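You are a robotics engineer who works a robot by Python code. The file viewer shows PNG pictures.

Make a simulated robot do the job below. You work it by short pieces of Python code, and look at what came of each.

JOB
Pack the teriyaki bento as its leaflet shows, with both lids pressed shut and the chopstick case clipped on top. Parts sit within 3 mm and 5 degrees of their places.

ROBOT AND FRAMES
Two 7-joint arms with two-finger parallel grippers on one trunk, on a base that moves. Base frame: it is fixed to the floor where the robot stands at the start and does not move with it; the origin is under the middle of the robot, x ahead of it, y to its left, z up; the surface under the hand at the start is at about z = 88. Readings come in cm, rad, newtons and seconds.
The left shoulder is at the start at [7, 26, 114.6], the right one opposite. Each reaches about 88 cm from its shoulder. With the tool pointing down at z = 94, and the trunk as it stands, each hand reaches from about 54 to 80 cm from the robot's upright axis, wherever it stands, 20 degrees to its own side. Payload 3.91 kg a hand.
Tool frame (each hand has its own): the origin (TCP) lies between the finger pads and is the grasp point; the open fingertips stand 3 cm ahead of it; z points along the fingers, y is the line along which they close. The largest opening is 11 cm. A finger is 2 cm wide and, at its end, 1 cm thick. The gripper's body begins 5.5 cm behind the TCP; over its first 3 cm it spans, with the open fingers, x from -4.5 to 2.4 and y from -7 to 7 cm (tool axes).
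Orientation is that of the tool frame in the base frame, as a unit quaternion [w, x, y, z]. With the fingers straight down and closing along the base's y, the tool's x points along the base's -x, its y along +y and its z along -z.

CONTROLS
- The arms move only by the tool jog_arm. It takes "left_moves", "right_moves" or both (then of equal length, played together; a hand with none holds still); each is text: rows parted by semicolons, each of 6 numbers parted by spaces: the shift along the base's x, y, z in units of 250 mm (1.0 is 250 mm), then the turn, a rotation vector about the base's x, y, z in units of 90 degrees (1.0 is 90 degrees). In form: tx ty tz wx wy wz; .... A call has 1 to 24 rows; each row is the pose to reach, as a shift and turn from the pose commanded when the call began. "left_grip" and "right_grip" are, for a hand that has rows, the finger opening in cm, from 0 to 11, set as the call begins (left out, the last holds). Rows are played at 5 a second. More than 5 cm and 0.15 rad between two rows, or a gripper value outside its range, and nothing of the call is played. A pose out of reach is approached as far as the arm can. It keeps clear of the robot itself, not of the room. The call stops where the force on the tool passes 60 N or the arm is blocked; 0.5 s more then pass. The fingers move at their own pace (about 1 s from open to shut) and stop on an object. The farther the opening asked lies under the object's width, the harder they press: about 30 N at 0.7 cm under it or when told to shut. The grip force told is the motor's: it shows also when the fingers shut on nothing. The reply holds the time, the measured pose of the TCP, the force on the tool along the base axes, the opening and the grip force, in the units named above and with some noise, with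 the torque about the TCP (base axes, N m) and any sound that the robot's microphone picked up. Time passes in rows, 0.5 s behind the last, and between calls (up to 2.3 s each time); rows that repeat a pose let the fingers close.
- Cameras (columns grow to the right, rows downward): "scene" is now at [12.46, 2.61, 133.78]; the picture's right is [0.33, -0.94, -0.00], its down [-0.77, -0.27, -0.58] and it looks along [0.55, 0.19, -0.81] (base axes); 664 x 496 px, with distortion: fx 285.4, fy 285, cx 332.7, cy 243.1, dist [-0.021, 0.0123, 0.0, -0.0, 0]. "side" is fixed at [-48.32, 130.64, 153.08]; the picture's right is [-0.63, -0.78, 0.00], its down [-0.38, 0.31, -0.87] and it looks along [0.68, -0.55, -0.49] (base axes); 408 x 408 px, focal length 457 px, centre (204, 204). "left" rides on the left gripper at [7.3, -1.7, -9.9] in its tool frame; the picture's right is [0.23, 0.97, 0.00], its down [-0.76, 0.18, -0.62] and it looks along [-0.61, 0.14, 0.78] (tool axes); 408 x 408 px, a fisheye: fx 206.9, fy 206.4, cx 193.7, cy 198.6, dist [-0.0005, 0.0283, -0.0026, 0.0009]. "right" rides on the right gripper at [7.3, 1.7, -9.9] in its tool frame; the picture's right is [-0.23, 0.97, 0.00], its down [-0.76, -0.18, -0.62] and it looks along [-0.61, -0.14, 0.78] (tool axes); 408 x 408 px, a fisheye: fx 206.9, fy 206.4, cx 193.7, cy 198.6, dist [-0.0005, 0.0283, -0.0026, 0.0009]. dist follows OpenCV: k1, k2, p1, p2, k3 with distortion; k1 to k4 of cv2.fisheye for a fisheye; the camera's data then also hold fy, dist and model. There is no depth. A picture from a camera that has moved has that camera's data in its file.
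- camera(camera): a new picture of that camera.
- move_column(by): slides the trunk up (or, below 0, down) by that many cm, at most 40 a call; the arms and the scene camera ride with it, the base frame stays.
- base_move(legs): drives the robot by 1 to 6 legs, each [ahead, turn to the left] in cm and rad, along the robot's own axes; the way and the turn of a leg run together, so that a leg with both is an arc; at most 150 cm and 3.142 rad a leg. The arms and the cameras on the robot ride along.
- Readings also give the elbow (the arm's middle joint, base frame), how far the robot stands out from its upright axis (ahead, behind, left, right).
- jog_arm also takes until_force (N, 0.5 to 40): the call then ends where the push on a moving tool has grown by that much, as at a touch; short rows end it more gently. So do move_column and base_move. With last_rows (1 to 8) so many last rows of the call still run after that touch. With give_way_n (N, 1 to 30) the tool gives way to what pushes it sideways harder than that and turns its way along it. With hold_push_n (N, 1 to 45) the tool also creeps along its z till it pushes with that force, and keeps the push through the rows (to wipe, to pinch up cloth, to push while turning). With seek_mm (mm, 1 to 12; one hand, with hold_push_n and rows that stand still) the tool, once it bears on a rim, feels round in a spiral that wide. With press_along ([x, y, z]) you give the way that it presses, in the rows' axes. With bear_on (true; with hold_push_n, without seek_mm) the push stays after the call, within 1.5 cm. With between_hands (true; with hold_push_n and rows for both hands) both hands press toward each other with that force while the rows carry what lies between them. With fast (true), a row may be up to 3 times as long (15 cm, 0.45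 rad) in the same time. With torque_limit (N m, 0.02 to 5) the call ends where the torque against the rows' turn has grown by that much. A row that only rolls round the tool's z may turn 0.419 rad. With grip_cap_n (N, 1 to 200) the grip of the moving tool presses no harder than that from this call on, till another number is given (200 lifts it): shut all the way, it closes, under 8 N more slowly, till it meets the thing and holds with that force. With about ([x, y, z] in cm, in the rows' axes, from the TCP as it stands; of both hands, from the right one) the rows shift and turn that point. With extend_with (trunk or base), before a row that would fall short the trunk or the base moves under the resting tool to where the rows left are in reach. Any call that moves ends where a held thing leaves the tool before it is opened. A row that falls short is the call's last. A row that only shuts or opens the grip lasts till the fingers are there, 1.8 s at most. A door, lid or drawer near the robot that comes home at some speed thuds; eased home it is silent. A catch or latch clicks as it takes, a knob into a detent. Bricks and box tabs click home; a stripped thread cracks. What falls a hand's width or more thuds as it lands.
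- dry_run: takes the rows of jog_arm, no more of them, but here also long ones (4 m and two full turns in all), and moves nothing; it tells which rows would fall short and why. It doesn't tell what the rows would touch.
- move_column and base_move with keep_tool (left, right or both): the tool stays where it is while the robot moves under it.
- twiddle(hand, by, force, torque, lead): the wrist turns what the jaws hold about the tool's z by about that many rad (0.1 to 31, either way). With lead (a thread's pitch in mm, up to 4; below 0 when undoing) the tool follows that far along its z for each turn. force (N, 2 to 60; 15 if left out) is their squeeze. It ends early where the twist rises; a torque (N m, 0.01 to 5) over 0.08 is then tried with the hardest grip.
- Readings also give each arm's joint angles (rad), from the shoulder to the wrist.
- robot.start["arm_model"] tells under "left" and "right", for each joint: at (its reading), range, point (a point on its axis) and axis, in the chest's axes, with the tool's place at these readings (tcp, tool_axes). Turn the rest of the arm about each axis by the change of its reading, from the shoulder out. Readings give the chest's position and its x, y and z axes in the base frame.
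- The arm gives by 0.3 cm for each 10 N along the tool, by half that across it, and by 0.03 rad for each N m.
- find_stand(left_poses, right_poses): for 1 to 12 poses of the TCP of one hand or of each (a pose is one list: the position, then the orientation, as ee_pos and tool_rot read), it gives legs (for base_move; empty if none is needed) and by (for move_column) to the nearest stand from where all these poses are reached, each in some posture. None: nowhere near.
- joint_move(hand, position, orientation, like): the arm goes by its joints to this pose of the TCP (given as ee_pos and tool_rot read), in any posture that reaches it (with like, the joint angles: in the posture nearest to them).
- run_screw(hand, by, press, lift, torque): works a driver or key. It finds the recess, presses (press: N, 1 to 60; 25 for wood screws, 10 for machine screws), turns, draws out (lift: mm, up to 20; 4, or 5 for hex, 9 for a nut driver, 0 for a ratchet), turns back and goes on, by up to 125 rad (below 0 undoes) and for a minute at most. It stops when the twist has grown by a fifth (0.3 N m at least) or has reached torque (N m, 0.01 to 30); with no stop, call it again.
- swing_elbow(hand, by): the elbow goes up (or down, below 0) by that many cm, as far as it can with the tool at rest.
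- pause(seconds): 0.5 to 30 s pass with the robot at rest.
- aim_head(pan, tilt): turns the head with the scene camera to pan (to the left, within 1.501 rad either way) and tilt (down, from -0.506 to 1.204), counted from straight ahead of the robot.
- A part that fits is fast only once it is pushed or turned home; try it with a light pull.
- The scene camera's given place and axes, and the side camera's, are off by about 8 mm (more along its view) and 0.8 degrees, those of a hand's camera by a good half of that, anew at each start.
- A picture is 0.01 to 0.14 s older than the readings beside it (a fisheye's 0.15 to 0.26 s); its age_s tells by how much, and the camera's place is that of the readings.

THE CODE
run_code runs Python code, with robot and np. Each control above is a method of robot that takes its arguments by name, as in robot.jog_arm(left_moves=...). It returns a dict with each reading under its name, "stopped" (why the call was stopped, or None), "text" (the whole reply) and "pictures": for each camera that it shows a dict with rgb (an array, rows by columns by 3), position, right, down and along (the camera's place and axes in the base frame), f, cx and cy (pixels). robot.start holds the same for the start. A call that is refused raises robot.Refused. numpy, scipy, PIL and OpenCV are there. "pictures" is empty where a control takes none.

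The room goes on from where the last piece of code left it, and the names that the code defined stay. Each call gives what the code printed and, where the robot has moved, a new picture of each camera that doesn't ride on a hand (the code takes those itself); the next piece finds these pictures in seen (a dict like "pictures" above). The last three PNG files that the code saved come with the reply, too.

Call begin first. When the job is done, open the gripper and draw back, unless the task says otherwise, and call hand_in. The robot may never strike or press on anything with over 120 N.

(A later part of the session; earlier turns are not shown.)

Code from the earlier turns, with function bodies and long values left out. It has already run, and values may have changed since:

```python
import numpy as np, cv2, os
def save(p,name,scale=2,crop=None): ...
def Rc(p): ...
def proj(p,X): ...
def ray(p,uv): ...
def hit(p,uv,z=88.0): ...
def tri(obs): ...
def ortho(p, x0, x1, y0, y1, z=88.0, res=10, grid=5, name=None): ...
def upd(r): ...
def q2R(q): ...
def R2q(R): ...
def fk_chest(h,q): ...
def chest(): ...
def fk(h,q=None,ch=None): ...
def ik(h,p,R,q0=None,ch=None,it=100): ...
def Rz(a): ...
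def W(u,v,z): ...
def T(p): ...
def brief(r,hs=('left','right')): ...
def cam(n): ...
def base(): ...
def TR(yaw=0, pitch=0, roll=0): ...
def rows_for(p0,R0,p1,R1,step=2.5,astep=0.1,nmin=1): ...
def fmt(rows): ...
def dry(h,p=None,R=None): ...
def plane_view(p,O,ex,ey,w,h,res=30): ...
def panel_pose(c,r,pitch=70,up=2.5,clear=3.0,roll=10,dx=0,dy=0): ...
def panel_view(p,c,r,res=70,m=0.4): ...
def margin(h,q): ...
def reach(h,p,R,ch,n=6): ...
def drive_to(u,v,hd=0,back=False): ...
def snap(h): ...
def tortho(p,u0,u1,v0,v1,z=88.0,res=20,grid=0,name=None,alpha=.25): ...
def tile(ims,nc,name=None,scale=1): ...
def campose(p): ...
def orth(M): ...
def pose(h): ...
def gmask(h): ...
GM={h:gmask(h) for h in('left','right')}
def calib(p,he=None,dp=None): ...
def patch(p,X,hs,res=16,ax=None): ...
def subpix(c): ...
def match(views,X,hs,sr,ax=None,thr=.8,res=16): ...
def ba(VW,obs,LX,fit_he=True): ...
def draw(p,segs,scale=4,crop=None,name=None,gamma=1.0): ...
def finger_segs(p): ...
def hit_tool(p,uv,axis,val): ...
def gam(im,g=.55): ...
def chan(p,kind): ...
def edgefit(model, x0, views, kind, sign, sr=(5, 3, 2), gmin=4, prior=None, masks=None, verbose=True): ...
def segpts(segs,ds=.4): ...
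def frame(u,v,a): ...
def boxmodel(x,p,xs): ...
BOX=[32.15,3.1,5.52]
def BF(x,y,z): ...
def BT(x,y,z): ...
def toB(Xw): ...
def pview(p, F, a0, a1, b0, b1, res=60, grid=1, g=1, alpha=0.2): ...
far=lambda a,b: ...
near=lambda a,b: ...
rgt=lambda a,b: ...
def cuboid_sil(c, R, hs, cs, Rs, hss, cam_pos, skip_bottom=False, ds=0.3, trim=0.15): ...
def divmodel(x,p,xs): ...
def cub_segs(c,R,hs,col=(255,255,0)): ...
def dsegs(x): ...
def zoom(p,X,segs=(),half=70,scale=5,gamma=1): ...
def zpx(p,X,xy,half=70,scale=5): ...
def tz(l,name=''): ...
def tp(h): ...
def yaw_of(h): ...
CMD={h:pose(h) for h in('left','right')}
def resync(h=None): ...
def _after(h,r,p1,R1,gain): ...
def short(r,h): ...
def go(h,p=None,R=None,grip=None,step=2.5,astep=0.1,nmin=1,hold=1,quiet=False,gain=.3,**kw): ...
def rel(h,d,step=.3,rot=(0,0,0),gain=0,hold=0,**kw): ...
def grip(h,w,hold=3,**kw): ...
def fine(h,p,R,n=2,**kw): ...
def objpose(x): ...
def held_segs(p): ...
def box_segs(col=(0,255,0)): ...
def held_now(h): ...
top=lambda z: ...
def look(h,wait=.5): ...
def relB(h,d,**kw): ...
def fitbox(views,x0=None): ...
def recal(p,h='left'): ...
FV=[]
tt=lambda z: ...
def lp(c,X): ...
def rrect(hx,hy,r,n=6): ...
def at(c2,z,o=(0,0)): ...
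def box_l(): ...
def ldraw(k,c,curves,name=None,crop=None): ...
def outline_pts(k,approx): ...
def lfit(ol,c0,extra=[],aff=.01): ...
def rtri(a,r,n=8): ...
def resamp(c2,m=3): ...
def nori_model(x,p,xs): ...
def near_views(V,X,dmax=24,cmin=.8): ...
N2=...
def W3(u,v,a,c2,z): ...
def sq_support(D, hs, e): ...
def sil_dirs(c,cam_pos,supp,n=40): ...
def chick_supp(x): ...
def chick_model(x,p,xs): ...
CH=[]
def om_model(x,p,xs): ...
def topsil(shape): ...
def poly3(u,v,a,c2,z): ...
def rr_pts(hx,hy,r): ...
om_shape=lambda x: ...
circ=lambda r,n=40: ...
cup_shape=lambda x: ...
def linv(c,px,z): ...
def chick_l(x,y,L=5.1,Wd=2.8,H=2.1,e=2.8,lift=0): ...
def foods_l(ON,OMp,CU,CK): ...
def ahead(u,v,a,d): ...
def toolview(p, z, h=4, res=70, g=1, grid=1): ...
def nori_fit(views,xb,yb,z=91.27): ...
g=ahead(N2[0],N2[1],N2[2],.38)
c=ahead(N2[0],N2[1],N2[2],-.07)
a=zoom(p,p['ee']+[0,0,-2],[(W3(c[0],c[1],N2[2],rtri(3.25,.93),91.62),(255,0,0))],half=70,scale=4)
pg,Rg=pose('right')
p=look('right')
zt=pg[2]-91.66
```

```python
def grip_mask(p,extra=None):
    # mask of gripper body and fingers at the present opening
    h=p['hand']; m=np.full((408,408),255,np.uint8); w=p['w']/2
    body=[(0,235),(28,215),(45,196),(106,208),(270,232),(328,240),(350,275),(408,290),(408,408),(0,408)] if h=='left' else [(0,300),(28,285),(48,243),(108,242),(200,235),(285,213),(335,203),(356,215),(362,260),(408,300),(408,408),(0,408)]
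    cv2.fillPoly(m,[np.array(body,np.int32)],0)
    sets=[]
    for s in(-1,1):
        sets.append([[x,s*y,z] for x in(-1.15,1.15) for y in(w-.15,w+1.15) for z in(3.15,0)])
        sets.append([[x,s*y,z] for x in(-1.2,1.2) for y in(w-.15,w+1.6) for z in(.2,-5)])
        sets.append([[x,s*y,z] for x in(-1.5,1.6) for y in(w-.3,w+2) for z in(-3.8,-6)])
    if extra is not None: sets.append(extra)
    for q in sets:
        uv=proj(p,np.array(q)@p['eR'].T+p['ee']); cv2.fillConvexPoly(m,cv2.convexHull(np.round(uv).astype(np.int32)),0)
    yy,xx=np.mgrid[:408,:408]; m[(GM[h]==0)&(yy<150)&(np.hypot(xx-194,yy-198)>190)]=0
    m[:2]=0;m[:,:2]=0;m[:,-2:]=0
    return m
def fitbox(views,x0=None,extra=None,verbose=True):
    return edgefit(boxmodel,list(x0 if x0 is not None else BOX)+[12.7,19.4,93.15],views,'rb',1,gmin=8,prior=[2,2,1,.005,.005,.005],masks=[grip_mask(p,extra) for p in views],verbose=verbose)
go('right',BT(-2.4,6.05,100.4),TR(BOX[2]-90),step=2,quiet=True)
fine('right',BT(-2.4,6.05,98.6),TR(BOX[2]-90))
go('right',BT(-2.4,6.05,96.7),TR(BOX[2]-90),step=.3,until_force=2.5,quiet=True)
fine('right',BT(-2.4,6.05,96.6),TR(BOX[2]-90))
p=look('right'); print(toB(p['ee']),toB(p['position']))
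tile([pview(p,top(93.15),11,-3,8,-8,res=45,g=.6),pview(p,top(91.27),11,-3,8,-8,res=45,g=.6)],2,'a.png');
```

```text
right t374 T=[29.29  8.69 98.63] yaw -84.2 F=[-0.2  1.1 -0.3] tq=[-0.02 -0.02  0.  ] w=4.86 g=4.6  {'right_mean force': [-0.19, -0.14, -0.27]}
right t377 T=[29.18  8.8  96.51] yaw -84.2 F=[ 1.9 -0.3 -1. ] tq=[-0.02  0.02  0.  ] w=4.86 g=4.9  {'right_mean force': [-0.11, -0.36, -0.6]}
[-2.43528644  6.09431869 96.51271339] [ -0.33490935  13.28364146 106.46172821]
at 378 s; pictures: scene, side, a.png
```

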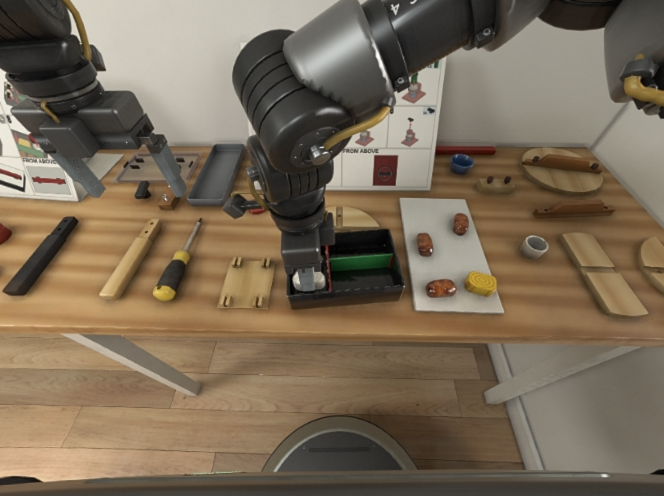

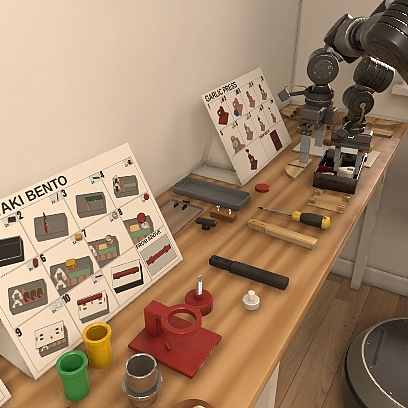

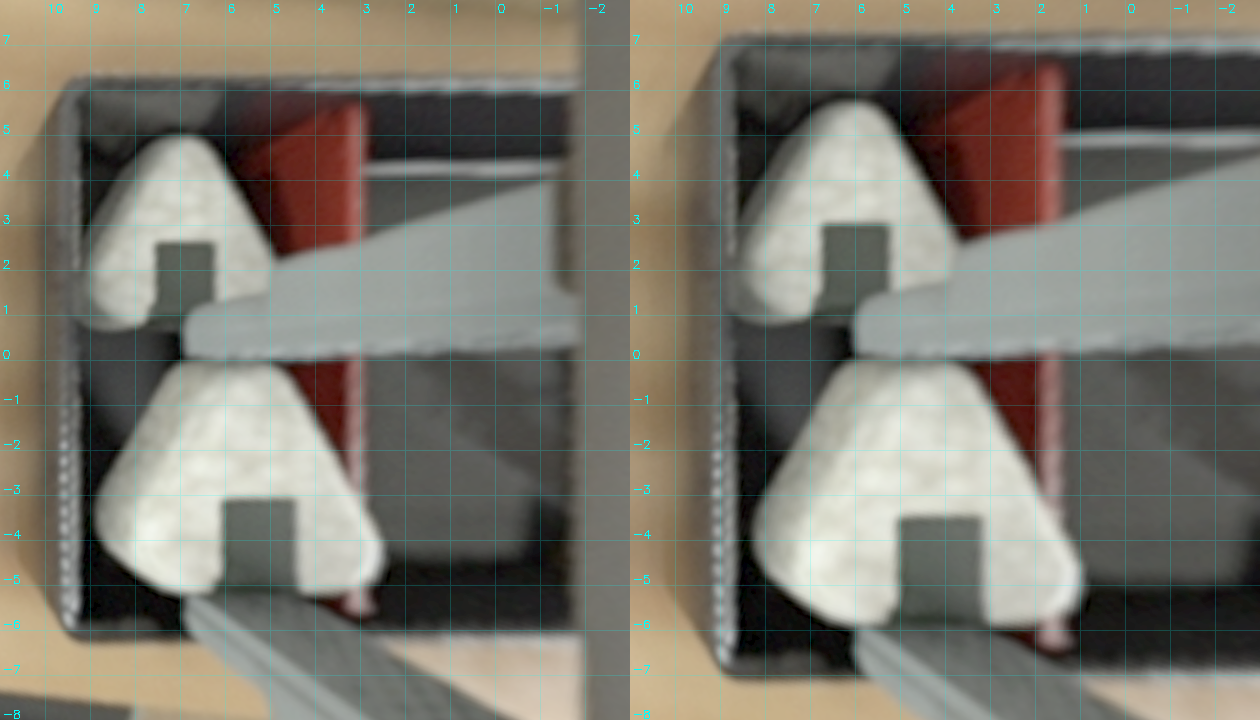

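```python
r=rel('right',(0,0,-1.6),step=.1,until_force=2.0); print(toB(pose('right')[0]))
if not r['stopped']: r=rel('right',(0,0,-1.6),step=.1,until_force=2.0); print(toB(pose('right')[0]))
p=look('right'); print(toB(p['ee']))
tile([pview(p,top(93.15),11,-3,8,-8,res=45,g=.6),pview(p,top(91.27),11,-3,8,-8,res=45,g=.6)],2,'a.png');
```

```text
right t381 T=[29.14  8.73 95.  ] yaw -84.7 F=[ 0.8  0.2 -1.3] tq=[-0.03  0.01  0.  ] w=4.86 g=4.7  
[-2.47126904  6.03384856 95.00268579]
right t384 T=[29.19  8.8  94.3 ] yaw -84.7 F=[0.2 0.6 1. ] tq=[-0.01 -0.03 -0.04] w=4.86 g=4.6 STOP: stopped in row 9 (right hand): the force on the tool changed by as much as was asked; the commanded pose now l 
[-2.4200899   6.09691014 94.29810833]
[-2.40525999  6.10393711 94.3037025 ]
at 384 s; pictures: scene, side, a.png
```

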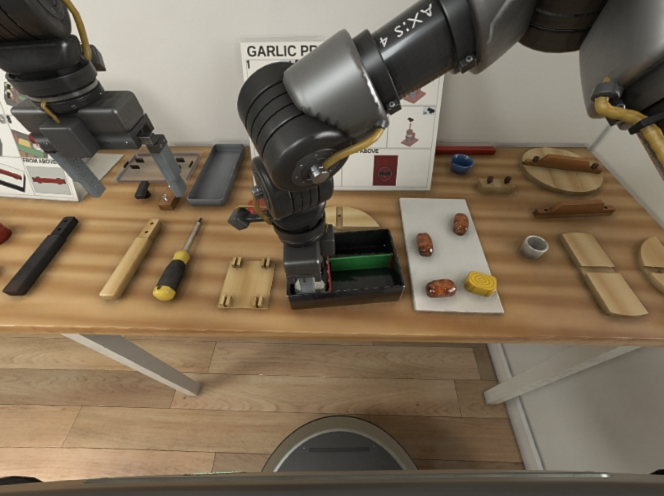

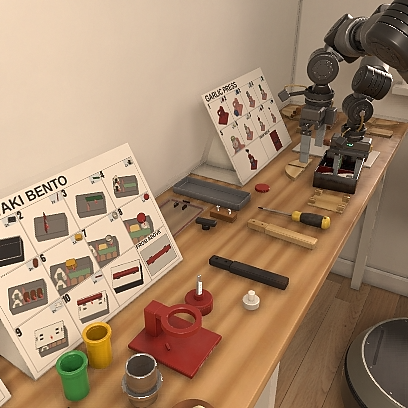

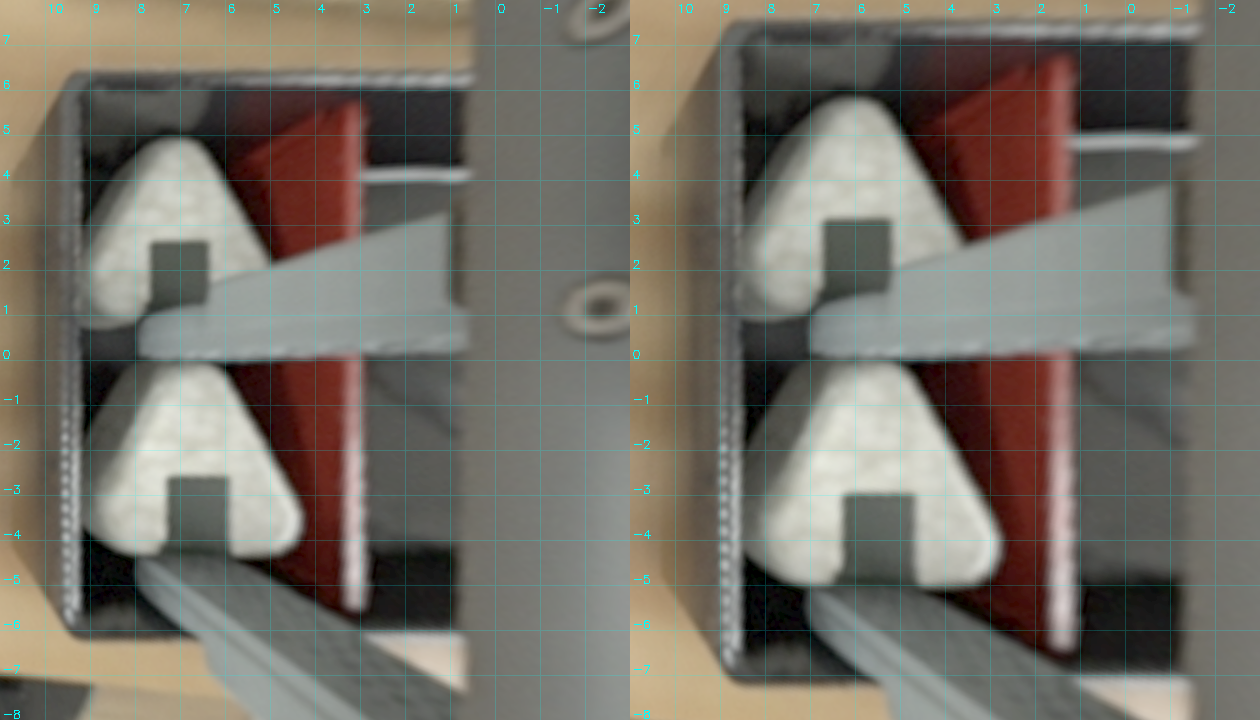

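```python
relB('right',(-.07,-.03,.12),hold=1)
grip('right',5.2,hold=4)
rel('right',(0,0,4),step=.5,quiet=True)
go('right',BT(-1.5,0,98),TR(BOX[2]-90),grip=11,grip_cap_n=30,quiet=True,hold=3)
p=look('right'); x=fitbox([p]); BOX0=list(BOX); BOX[:]=x[:3]
nori_fit([p],3,6.05); nori_fit([p],-3,6.05)
tile([pview(p,top(91.27),11,-3,8,-8,res=45,g=.7)],1,'a.png');
```

```text
right t385 T=[29.11  8.69 94.43] yaw -84.7 F=[ 0.2 -0.6  0.3] tq=[ 0.04 -0.01 -0.01] w=4.86 g=4.5  
right t386 T=[29.06  8.7  94.41] yaw -84.7 F=[ 1.3 -0.5 -0.1] tq=[0.02 0.02 0.02] w=5.23 g=0.0  {'right_mean force': [0.3, -0.06, 0.27]}
n 82 views 1 med 0.13 x [31.948  2.815  5.962 12.701 19.4   93.151]
onigiri centre in box [2.99 6.06] turn 0.5
onigiri centre in box [-2.87  6.02] turn -0.1
at 390 s; pictures: scene, side, a.png
```

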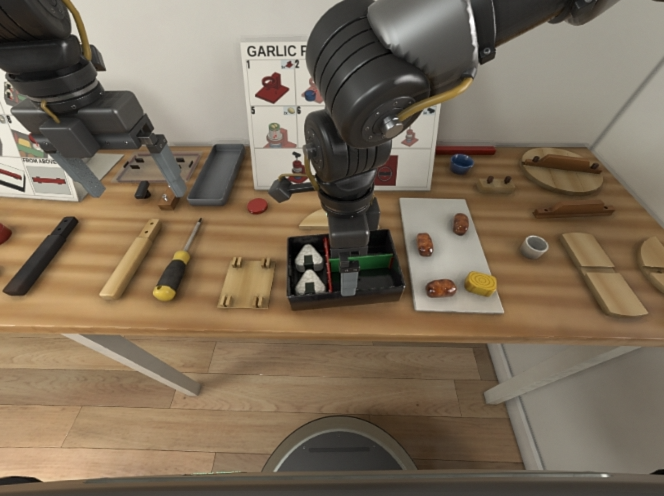

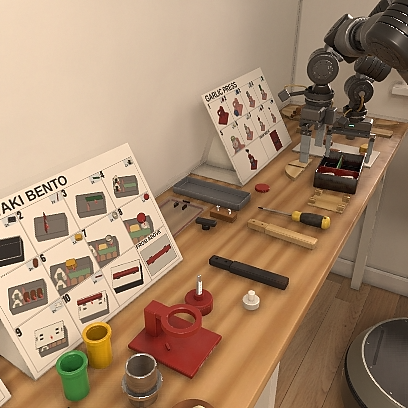

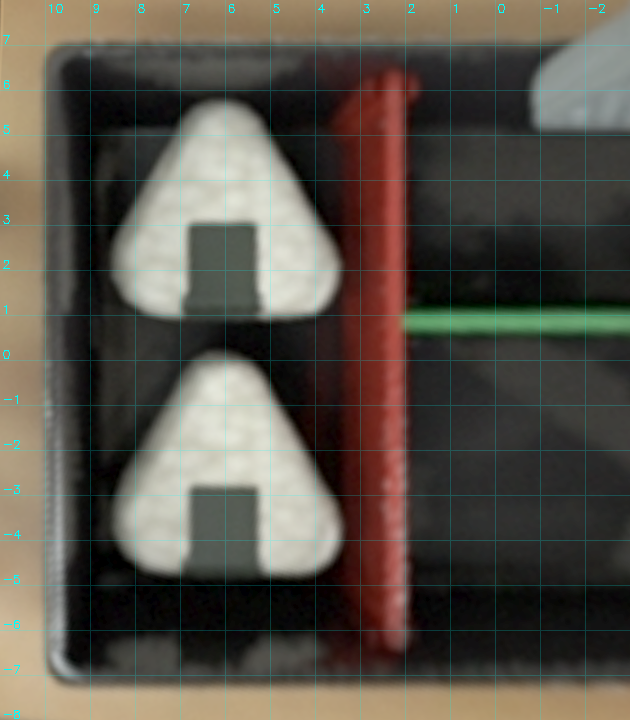

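```python
def survey(h,poses,fn=None):
    V=[]; B=[]
    for pp,yw in poses:
        go(h,BT(*pp),TR(BOX[2]+yw),grip=11,grip_cap_n=30,quiet=True,hold=2); p=look(h); V.append(p)
        x=fitbox([p],verbose=False); B.append(x[:3]); p['box']=x[:3]
    BOX[:]=np.mean(B,0); print('box',np.round(BOX,2),np.std(B,0).round(2)); return V
def inbox(p,fn):
    keep=list(BOX); BOX[:]=p['box']
    try: return fn(p)
    finally: BOX[:]=keep
V=survey('right',[((-3,-2,99),-90),((-6,4,99),-180),((-5,1,101),-170)])
for p in V:
    inbox(p,lambda p:(nori_fit([p],3,6.05),nori_fit([p],-2.9,6.05)))
tile([inbox(p,lambda p:pview(p,top(91.27),11,-11,8,-8,res=35,g=.7)) for p in V],2,'a.png');
```

```text
box [32.09  2.93  6.05] [0.01 0.04 0.04]
onigiri centre in box [2.96 6.11] turn 0.3
onigiri centre in box [-2.82  6.08] turn -0.4
onigiri centre in box [2.88 6.12] turn 0.2
onigiri centre in box [-2.9  6.1] turn -0.5
onigiri centre in box [2.95 6.1 ] turn 0.5
onigiri centre in box [-2.83  6.09] turn -0.2
at 397 s; pictures: scene, side, a.png
```

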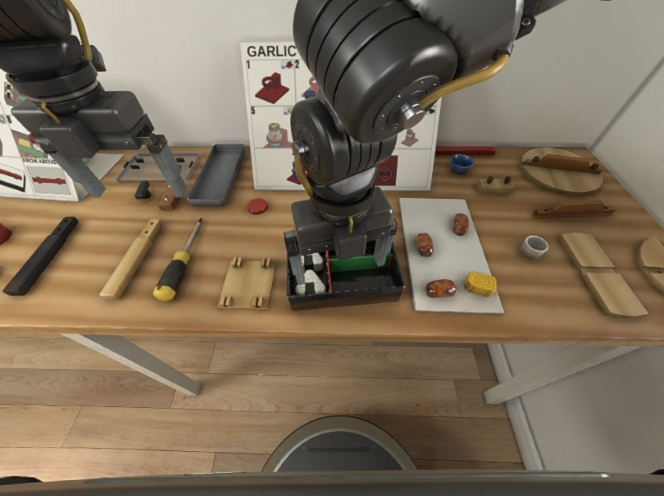

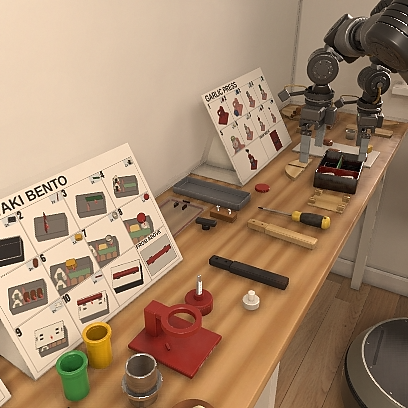

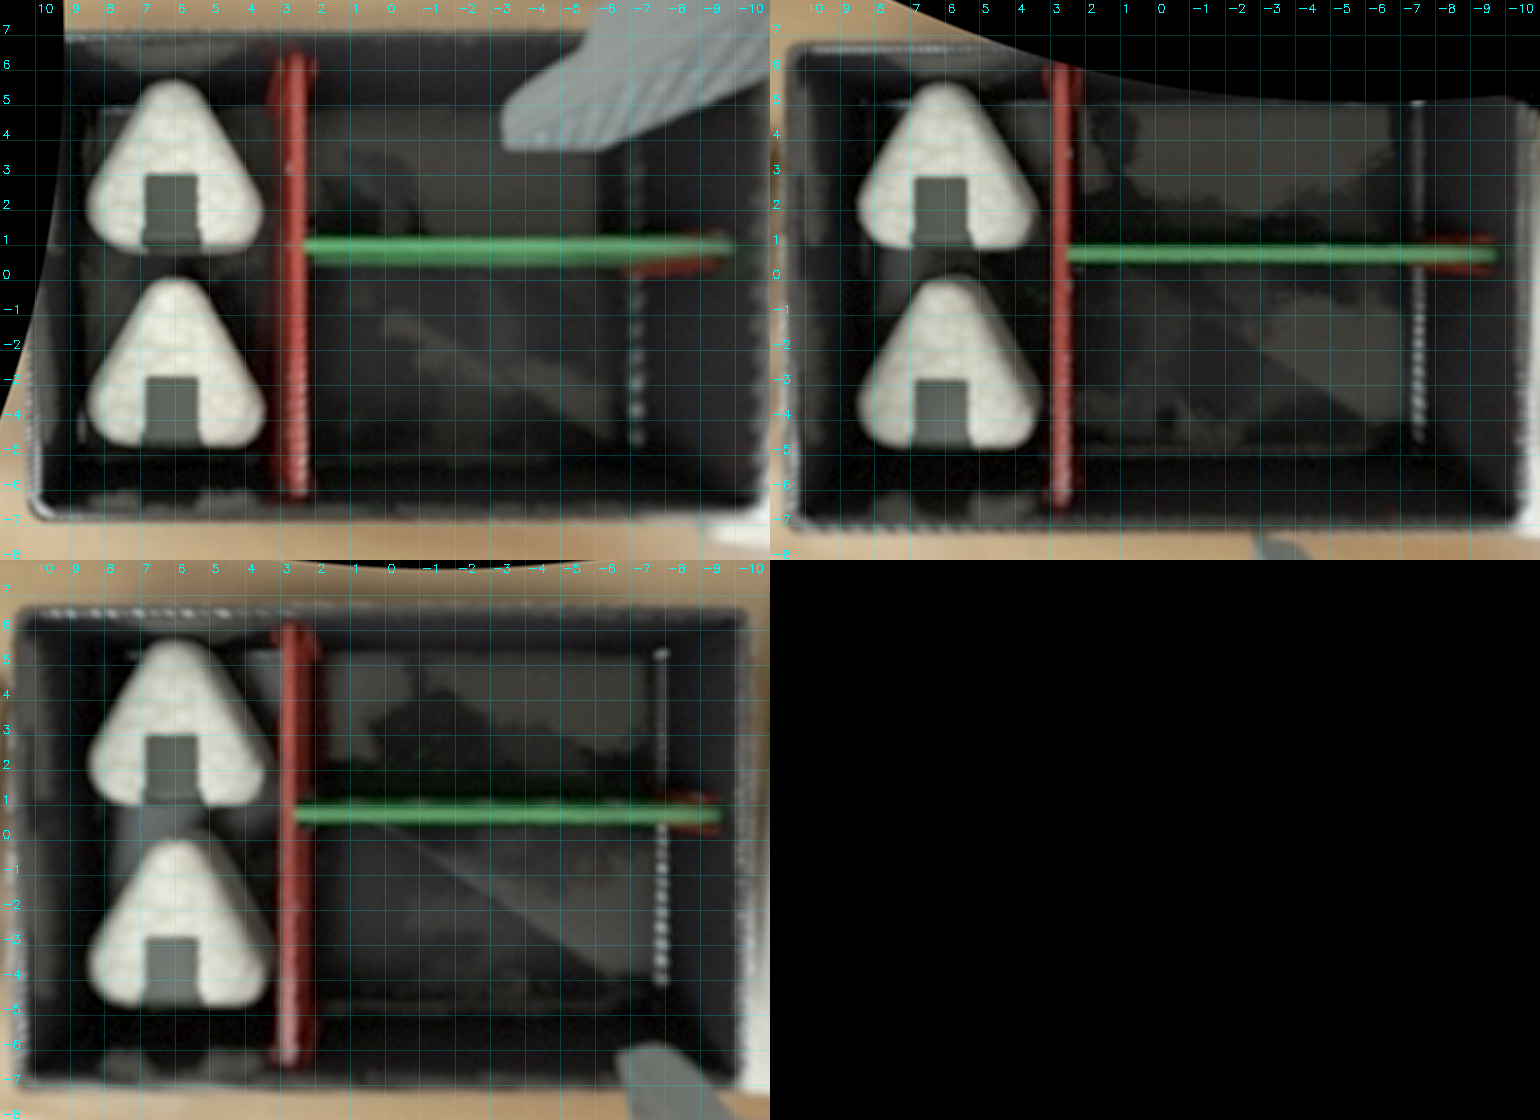

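```python
Rw=TR(BOX[2]-180)
go('right',BT(-.35,6.09,97.5),Rw,grip=3.2,quiet=True,hold=3)
fine('right',BT(-.35,6.09,96.5),Rw)
r=go('right',BT(-.35,6.09,93.3),None,step=.3,until_force=2,gain=.5); print(toB(pose('right')[0]))
p=look('right'); a=nori_fit([p],2.93,6.1); b=nori_fit([p],-2.85,6.1)
tile([pview(p,top(91.27),11,-3,8,-8,res=45,g=.7)],1,'a.png');
```

```text
right t400 T=[31.15  8.89 96.58] yaw -174.0 F=[ 0.1  0.6 -0.2] tq=[ 0.03  0.02 -0.02] w=3.15 g=0.1  {'right_mean force': [0.2, -0.18, -0.43]}
right t403 T=[31.17  8.92 93.26] yaw -173.9 F=[ 0.6  0.1 -0.1] tq=[ 0.01  0.01 -0.01] w=3.15 g=0.1  
[-0.29016512  6.05565748 93.25568416]
onigiri centre in box [2.9 6.1] turn 0.3
onigiri centre in box [-2.94  6.09] turn -0.3
at 403 s; pictures: scene, side, a.png
```

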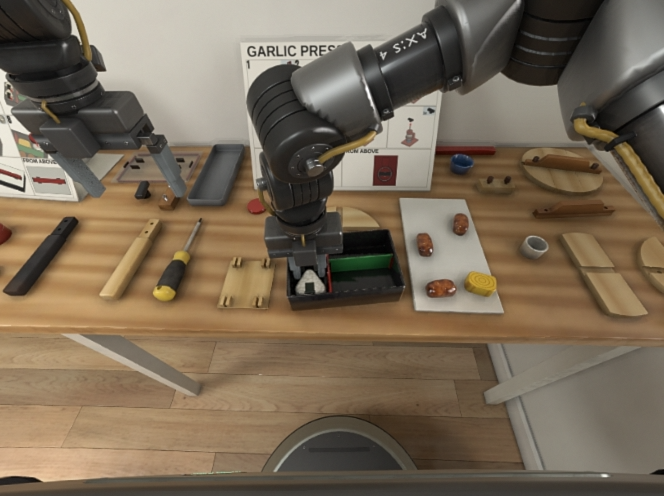

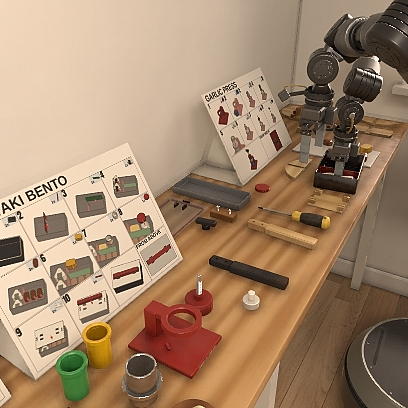

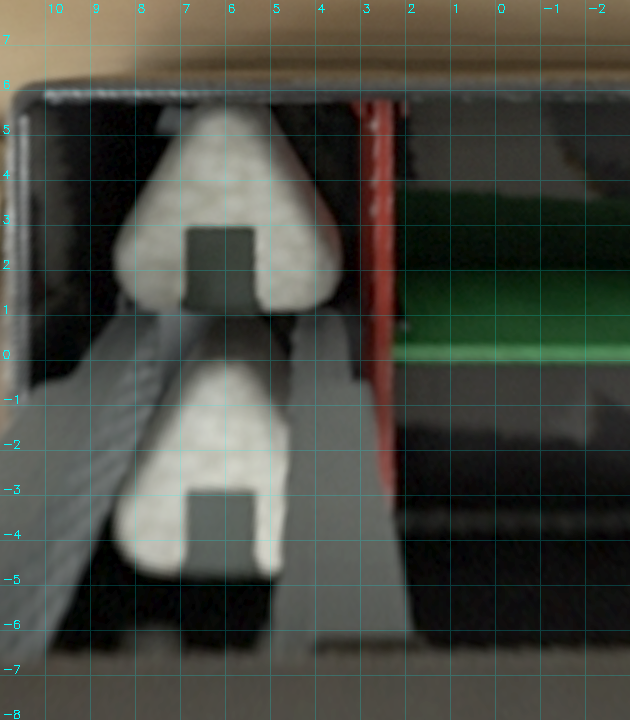

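```python
d0=a[0]-b[0]; print(d0)
for i in range(8):
    relB('right',(-.3 if i==0 else -.12,0,0),step=.1,hold=1,quiet=True)
    p=look('right',0.5); a=nori_fit([p],2.93,6.1); b=nori_fit([p],-2.95,6.1); print(toB(p['ee']).round(2),round(a[0]-b[0]-d0,3))
    if a[0]-b[0]-d0>.15: break
relB('right',(.35,0,0),quiet=True)
rel('right',(0,0,5),step=.8,quiet=True)
V=survey('right',[((-3,-1,99.5),-90),((-4,3,101),-175)])
for p in V: inbox(p,lambda p:(nori_fit([p],3,6.05),nori_fit([p],-3,6.05)))
```

```text
5.841648831340349
onigiri centre in box [2.91 6.08] turn 0.1
onigiri centre in box [-2.93  6.06] turn -0.8
[-0.54  6.1  93.34] 0.004
onigiri centre in box [2.95 6.09] turn 0.3
onigiri centre in box [-2.9   6.07] turn -0.8
[-0.58  6.12 93.23] 0.015
onigiri centre in box [2.91 6.07] turn 0.0
onigiri centre in box [-3.12  6.06] turn -0.7
[-0.85  6.07 93.3 ] 0.193
box [32.07  2.95  6.03] [0.03 0.02 0.05]
onigiri centre in box [2.98 6.08] turn 0.3
onigiri centre in box [-3.02  6.06] turn -0.7
onigiri centre in box [2.97 6.08] turn 0.4
onigiri centre in box [-3.04  6.08] turn -0.4
at 418 s; pictures: scene, side
```

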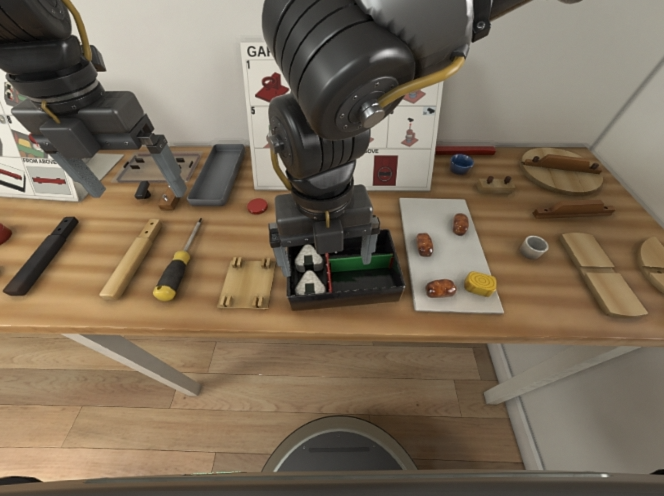

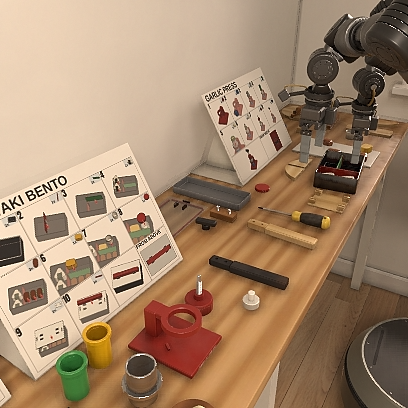

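```python
KV=[]
for pp,yw in (([30,-21,98],-90),([39,-22,98],-90),([44,-26,99],-90),([36,-19,98],-180),([28,-13,98],-180),([30,-8,99],-260),([40,-10,98],-260)):
    r=go('right',pp,TR(yw),quiet=True); KV.append(look('right'))
go('right',[36,-16,100],TR(-180),quiet=True)
sat=lambda r,g,b:100*(r-b)/(r+b+30)
CH2=[]
for x in CH:
    X=W(x[0],x[1],90)
    CH2.append(edgefit(chick_model,list(x[:3])+[5.0,2.8,2.2,89.85,2.8],near_views(KV+FV,X,26,.65),sat,-1,gmin=2,sr=(6,4,3,2)))
ims=[]
for x in CH2:
    X=W(x[0],x[1],90); vs=sorted(KV+FV,key=lambda p:np.linalg.norm((p['position']-X)[:2]))
    F,R=frame(*x[:3])
    for p in vs[:3]: ims.append(pview(p,lambda a,b:F(b,a,89.85),3.5,-3.5,3.5,-3.5,res=65))
tile(ims,3,'a.png');
```

```text
n 579 views 16 med 0.68 x [ 38.409 -13.161   1.495   4.956   2.861   2.822  89.492   2.903]
n 484 views 14 med 0.54 x [ 43.842 -21.709 -15.976   4.99    2.779   2.541  89.556   3.064]
n 448 views 13 med 0.51 x [ 28.464 -14.352 -83.052   5.048   2.615   2.259  89.675   3.174]
at 441 s; pictures: scene, side, a.png
```

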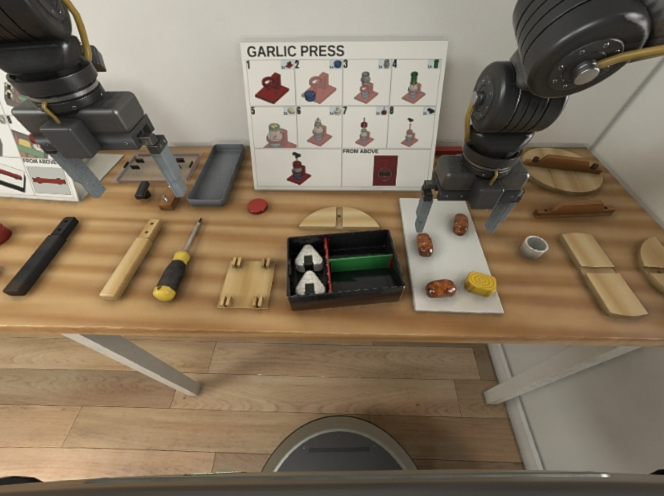

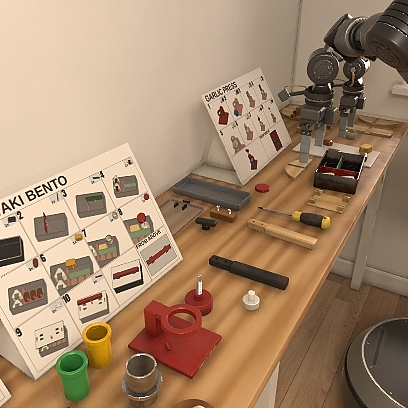

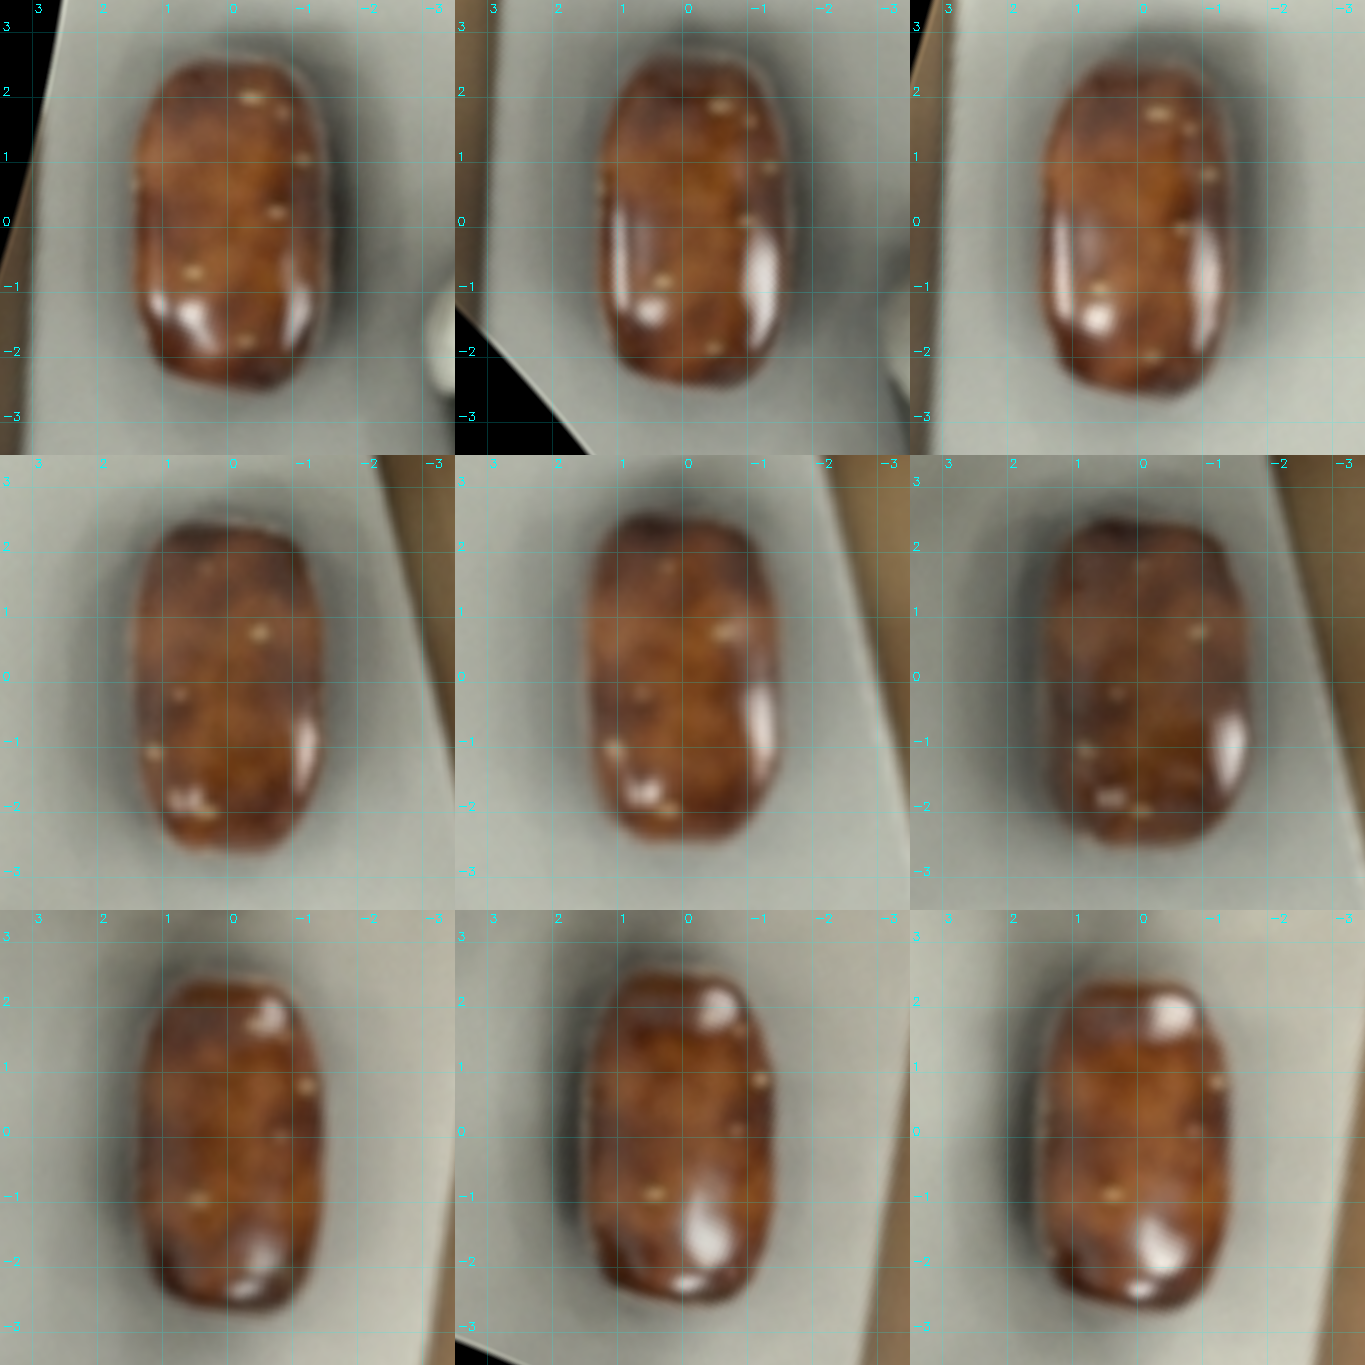

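```python
def pick(h,u,v,yaw,z,opening,cap=7,zh=96,lift=6.5):
    go(h,[u,v,max(zh+2,tp(h)[2])],TR(yaw),grip=opening,grip_cap_n=30,quiet=True,hold=2)
    go(h,[u,v,zh],TR(yaw),quiet=True,hold=2,gain=.5)
    r=go(h,[u,v,z+.5],TR(yaw),step=.6,until_force=3,gain=.7,quiet=True)
    if r['stopped']: return None
    r=go(h,[u,v,z],TR(yaw),step=.3,until_force=3,gain=.5,hold=2)
    if r['stopped']: return None
    grip(h,0,hold=10,grip_cap_n=cap); pg=pose(h)
    rel(h,(0,0,1.5),step=.4,quiet=True); rel(h,(0,0,lift),step=1.5,hold=1)
    return pg
x=CH2[0]; pg=pick('right',x[0],x[1],x[2]-180,92.35,4.6)
p=look('right'); zt=pg[0][2]-89.85; print(zt)
tile([toolview(p,zt),toolview(p,zt-1)],2,'a.png');
```

```text
right t446 T=[ 38.32 -13.17  92.26] yaw -179.0 F=[ 0.1 -0.4 -0.3] tq=[-0.   -0.01  0.  ] w=4.56 g=0.0  {'right_mean force': [-0.06, 0.06, 0.09]}
right t450 T=[ 38.32 -13.17  92.24] yaw -179.0 F=[-0.5  0.3 -0.5] tq=[ 0.01 -0.01  0.  ] w=2.87 g=8.6  {'right_mean force': [0.05, -0.14, 0.19]}
right t452 T=[ 38.47 -13.18 100.32] yaw -179.0 F=[-0.2  0.4  0. ] tq=[ 0.01 -0.    0.01] w=2.87 g=8.5  
2.394498323791538
at 453 s; pictures: scene, side, a.png
```

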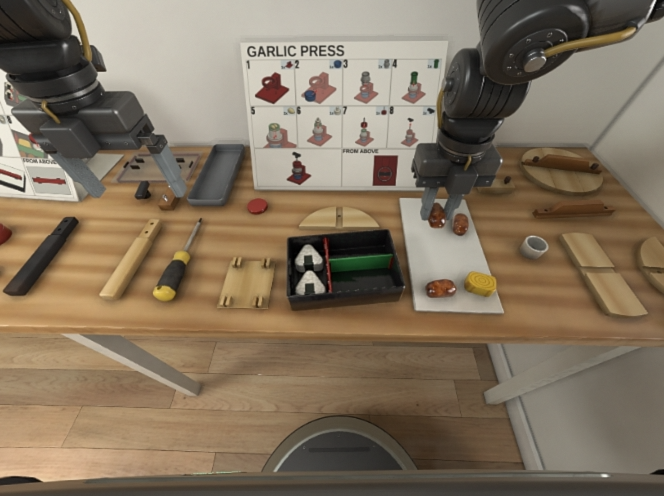

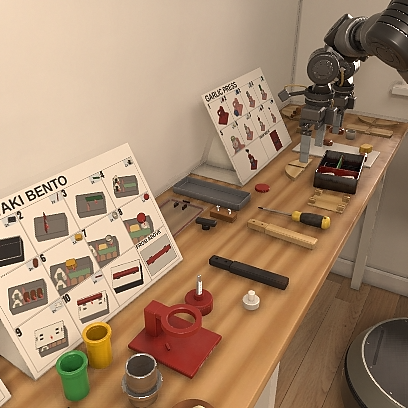

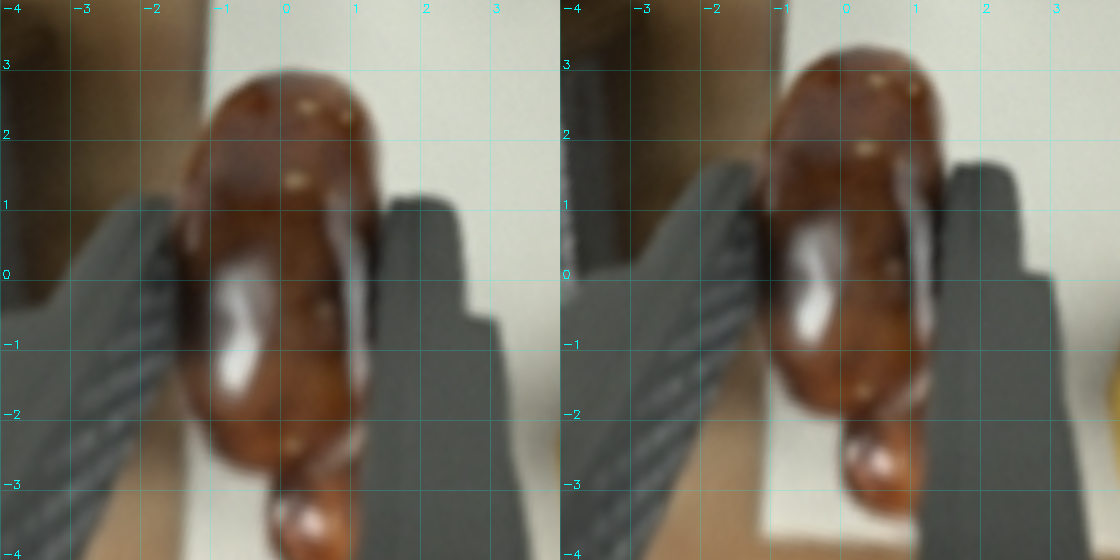

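```python
def place(h,xb,yb,yaw,zfloor,opening,zh=97.5,thr=2.0,touch=True):
    R=TR(BOX[2]+yaw)
    go(h,BT(xb,yb,max(tp(h)[2],99.5)),R,step=2,quiet=True)
    go(h,BT(xb,yb,zh),R,quiet=True,hold=2,gain=.5,step=1)
    r=go(h,BT(xb,yb,zfloor+1.2),R,step=.3,until_force=2.5,gain=.7,quiet=True)
    if r['stopped']: return False
    r=go(h,BT(xb,yb,zfloor+.5),R,step=.2,until_force=2.5,gain=.7,quiet=True,hold=2)
    if r['stopped']: return False
    r=go(h,BT(xb,yb,zfloor-(.4 if touch else 0)),R,step=.07,until_force=thr,gain=0,quiet=True)
    print('down at',toB(pose(h)[0]).round(2))
    return True
ok=place('right',-2.78,-6.1,-180,91.85,3.3)
p=look('right')
tile([pview(p,top(89.5),4,-11,8,-8,res=45,g=.7)],1,'a.png');
```

```text
right t460 T=[30.06 -3.57 93.22] yaw -174.1 F=[ 0.3 -0.2  0.8] tq=[-0.06  0.04 -0.03] w=2.87 g=7.9 STOP: stopped in row 16 (right hand): the force on the tool changed by as much as was asked; the commanded pose now
at 461 s; pictures: scene, side, a.png
```

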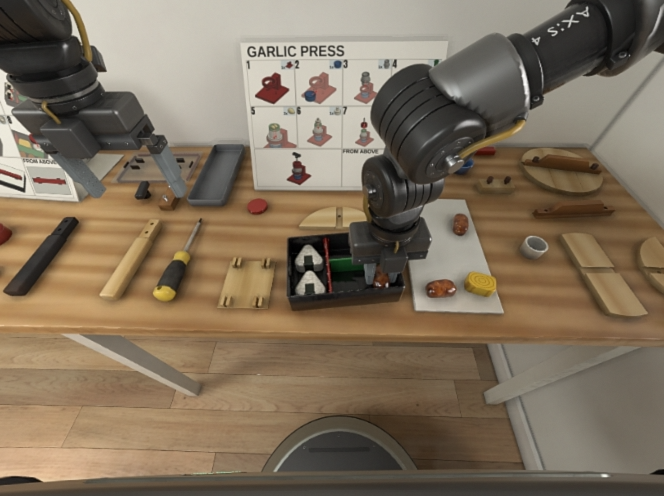

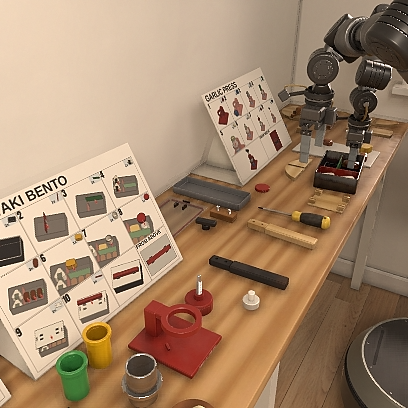

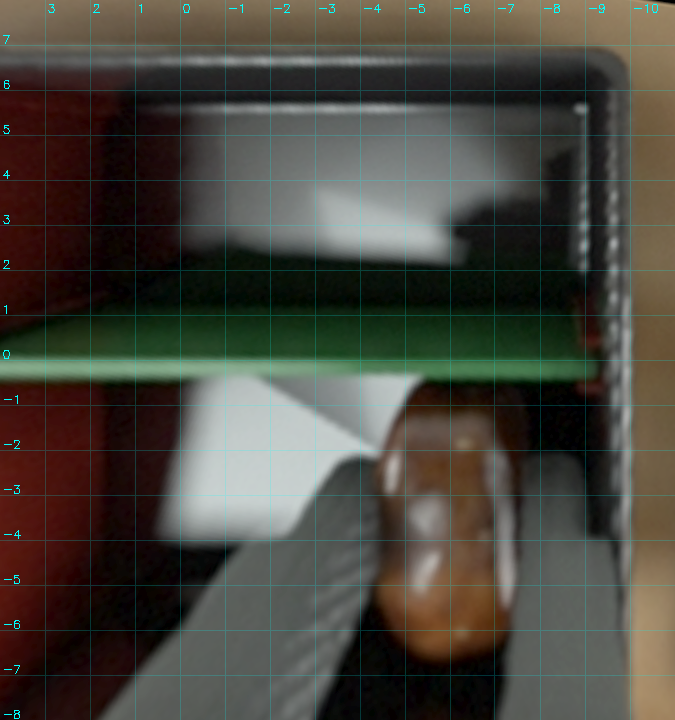

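```python
print(toB(pose('right')[0]))
rel('right',(0,0,.4),quiet=True)
R=TR(BOX[2]-180)
go('right',BT(-2.78,-5.6,93.6),R,hold=2,gain=.6,quiet=True)
r=go('right',BT(-2.78,-5.6,92.4),R,step=.15,until_force=2.5,gain=.7,hold=2); print(toB(pose('right')[0]))
if not r['stopped']:
    r=go('right',BT(-2.78,-5.6,91.45),R,step=.07,until_force=2,gain=0); print(toB(pose('right')[0]))
```

```text
[-2.6830171  -6.2803084  93.21689187]
right t464 T=[29.96 -2.88 92.39] yaw -174.0 F=[ 0.9  0.4 -0.4] tq=[ 0.01  0.01 -0.02] w=2.87 g=8.0  {'right_mean force': [-0.47, -0.1, 0.06]}
[-2.70657488 -5.57438691 92.38609385]
right t467 T=[29.75 -2.99 91.92] yaw -173.9 F=[ 0.8 -0.1  0.4] tq=[ 0.01 -0.01  0.01] w=2.87 g=8.0 STOP: stopped in row 9 (right hand): the force on the tool changed by as much as was asked; the commanded pose now l 
[-2.93203393 -5.66663818 91.91869204]
at 467 s; pictures: scene, side
```

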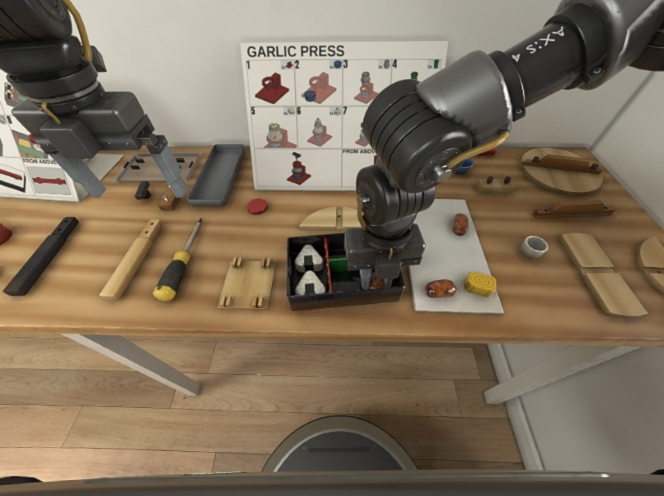

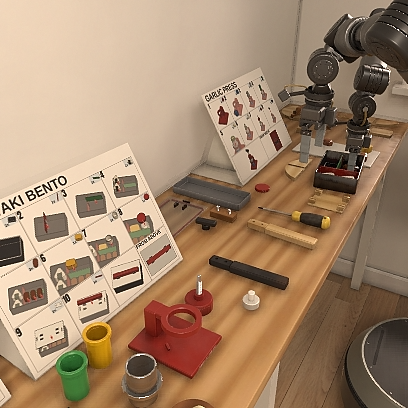

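```python
grip('right',3.3,hold=3)
rel('right',(0,0,5),step=.8,quiet=True)
def ck_fit(p,xb,yb,verbose=True):
    c=BT(xb,yb,0)
    x=edgefit(chick_model,[c[0],c[1],BOX[2],5.0,2.85,2.2,89.3,3.0],[p],'rb',-1,gmin=2,sr=(8,5,3,2),prior=[9,9,99,.05,.05,.01,.003,.01],masks=[grip_mask(p)],verbose=False)
    b=toB(W(x[0],x[1],0)); 
    if verbose: print('chicken',b[:2].round(2),'turn',round(x[2]-BOX[2],1),x[3:5].round(2))
    p.setdefault('segs',[]).append((chick_model(x,p,x)[0],(0,255,255)))
    return np.r_[b[:2],x[2]-BOX[2]]
V=survey('right',[((-4.7,-12.5,98.5),-90),((-7,-3.5,99),-180)])
for p in V: inbox(p,lambda p:ck_fit(p,-2.8,-5.65))
tile([zoom(p,BF(-2.7,-5.6,89.4),p['segs'],half=70,scale=5,gamma=.7) for p in V],2,'a.png');
```

```text
right t468 T=[29.76 -2.96 91.92] yaw -173.9 F=[ 0.3 -0.7 -0.5] tq=[0.03 0.01 0.  ] w=3.26 g=0.1  {'right_mean force': [0.21, -0.1, 0.2]}
box [31.99  2.97  6.16] [0.01 0.05 0.1 ]
chicken [-2.75 -5.68] turn -2.2 [4.99 2.86]
chicken [-2.72 -5.64] turn -4.4 [5.01 2.85]
at 478 s; pictures: scene, side, a.png
```

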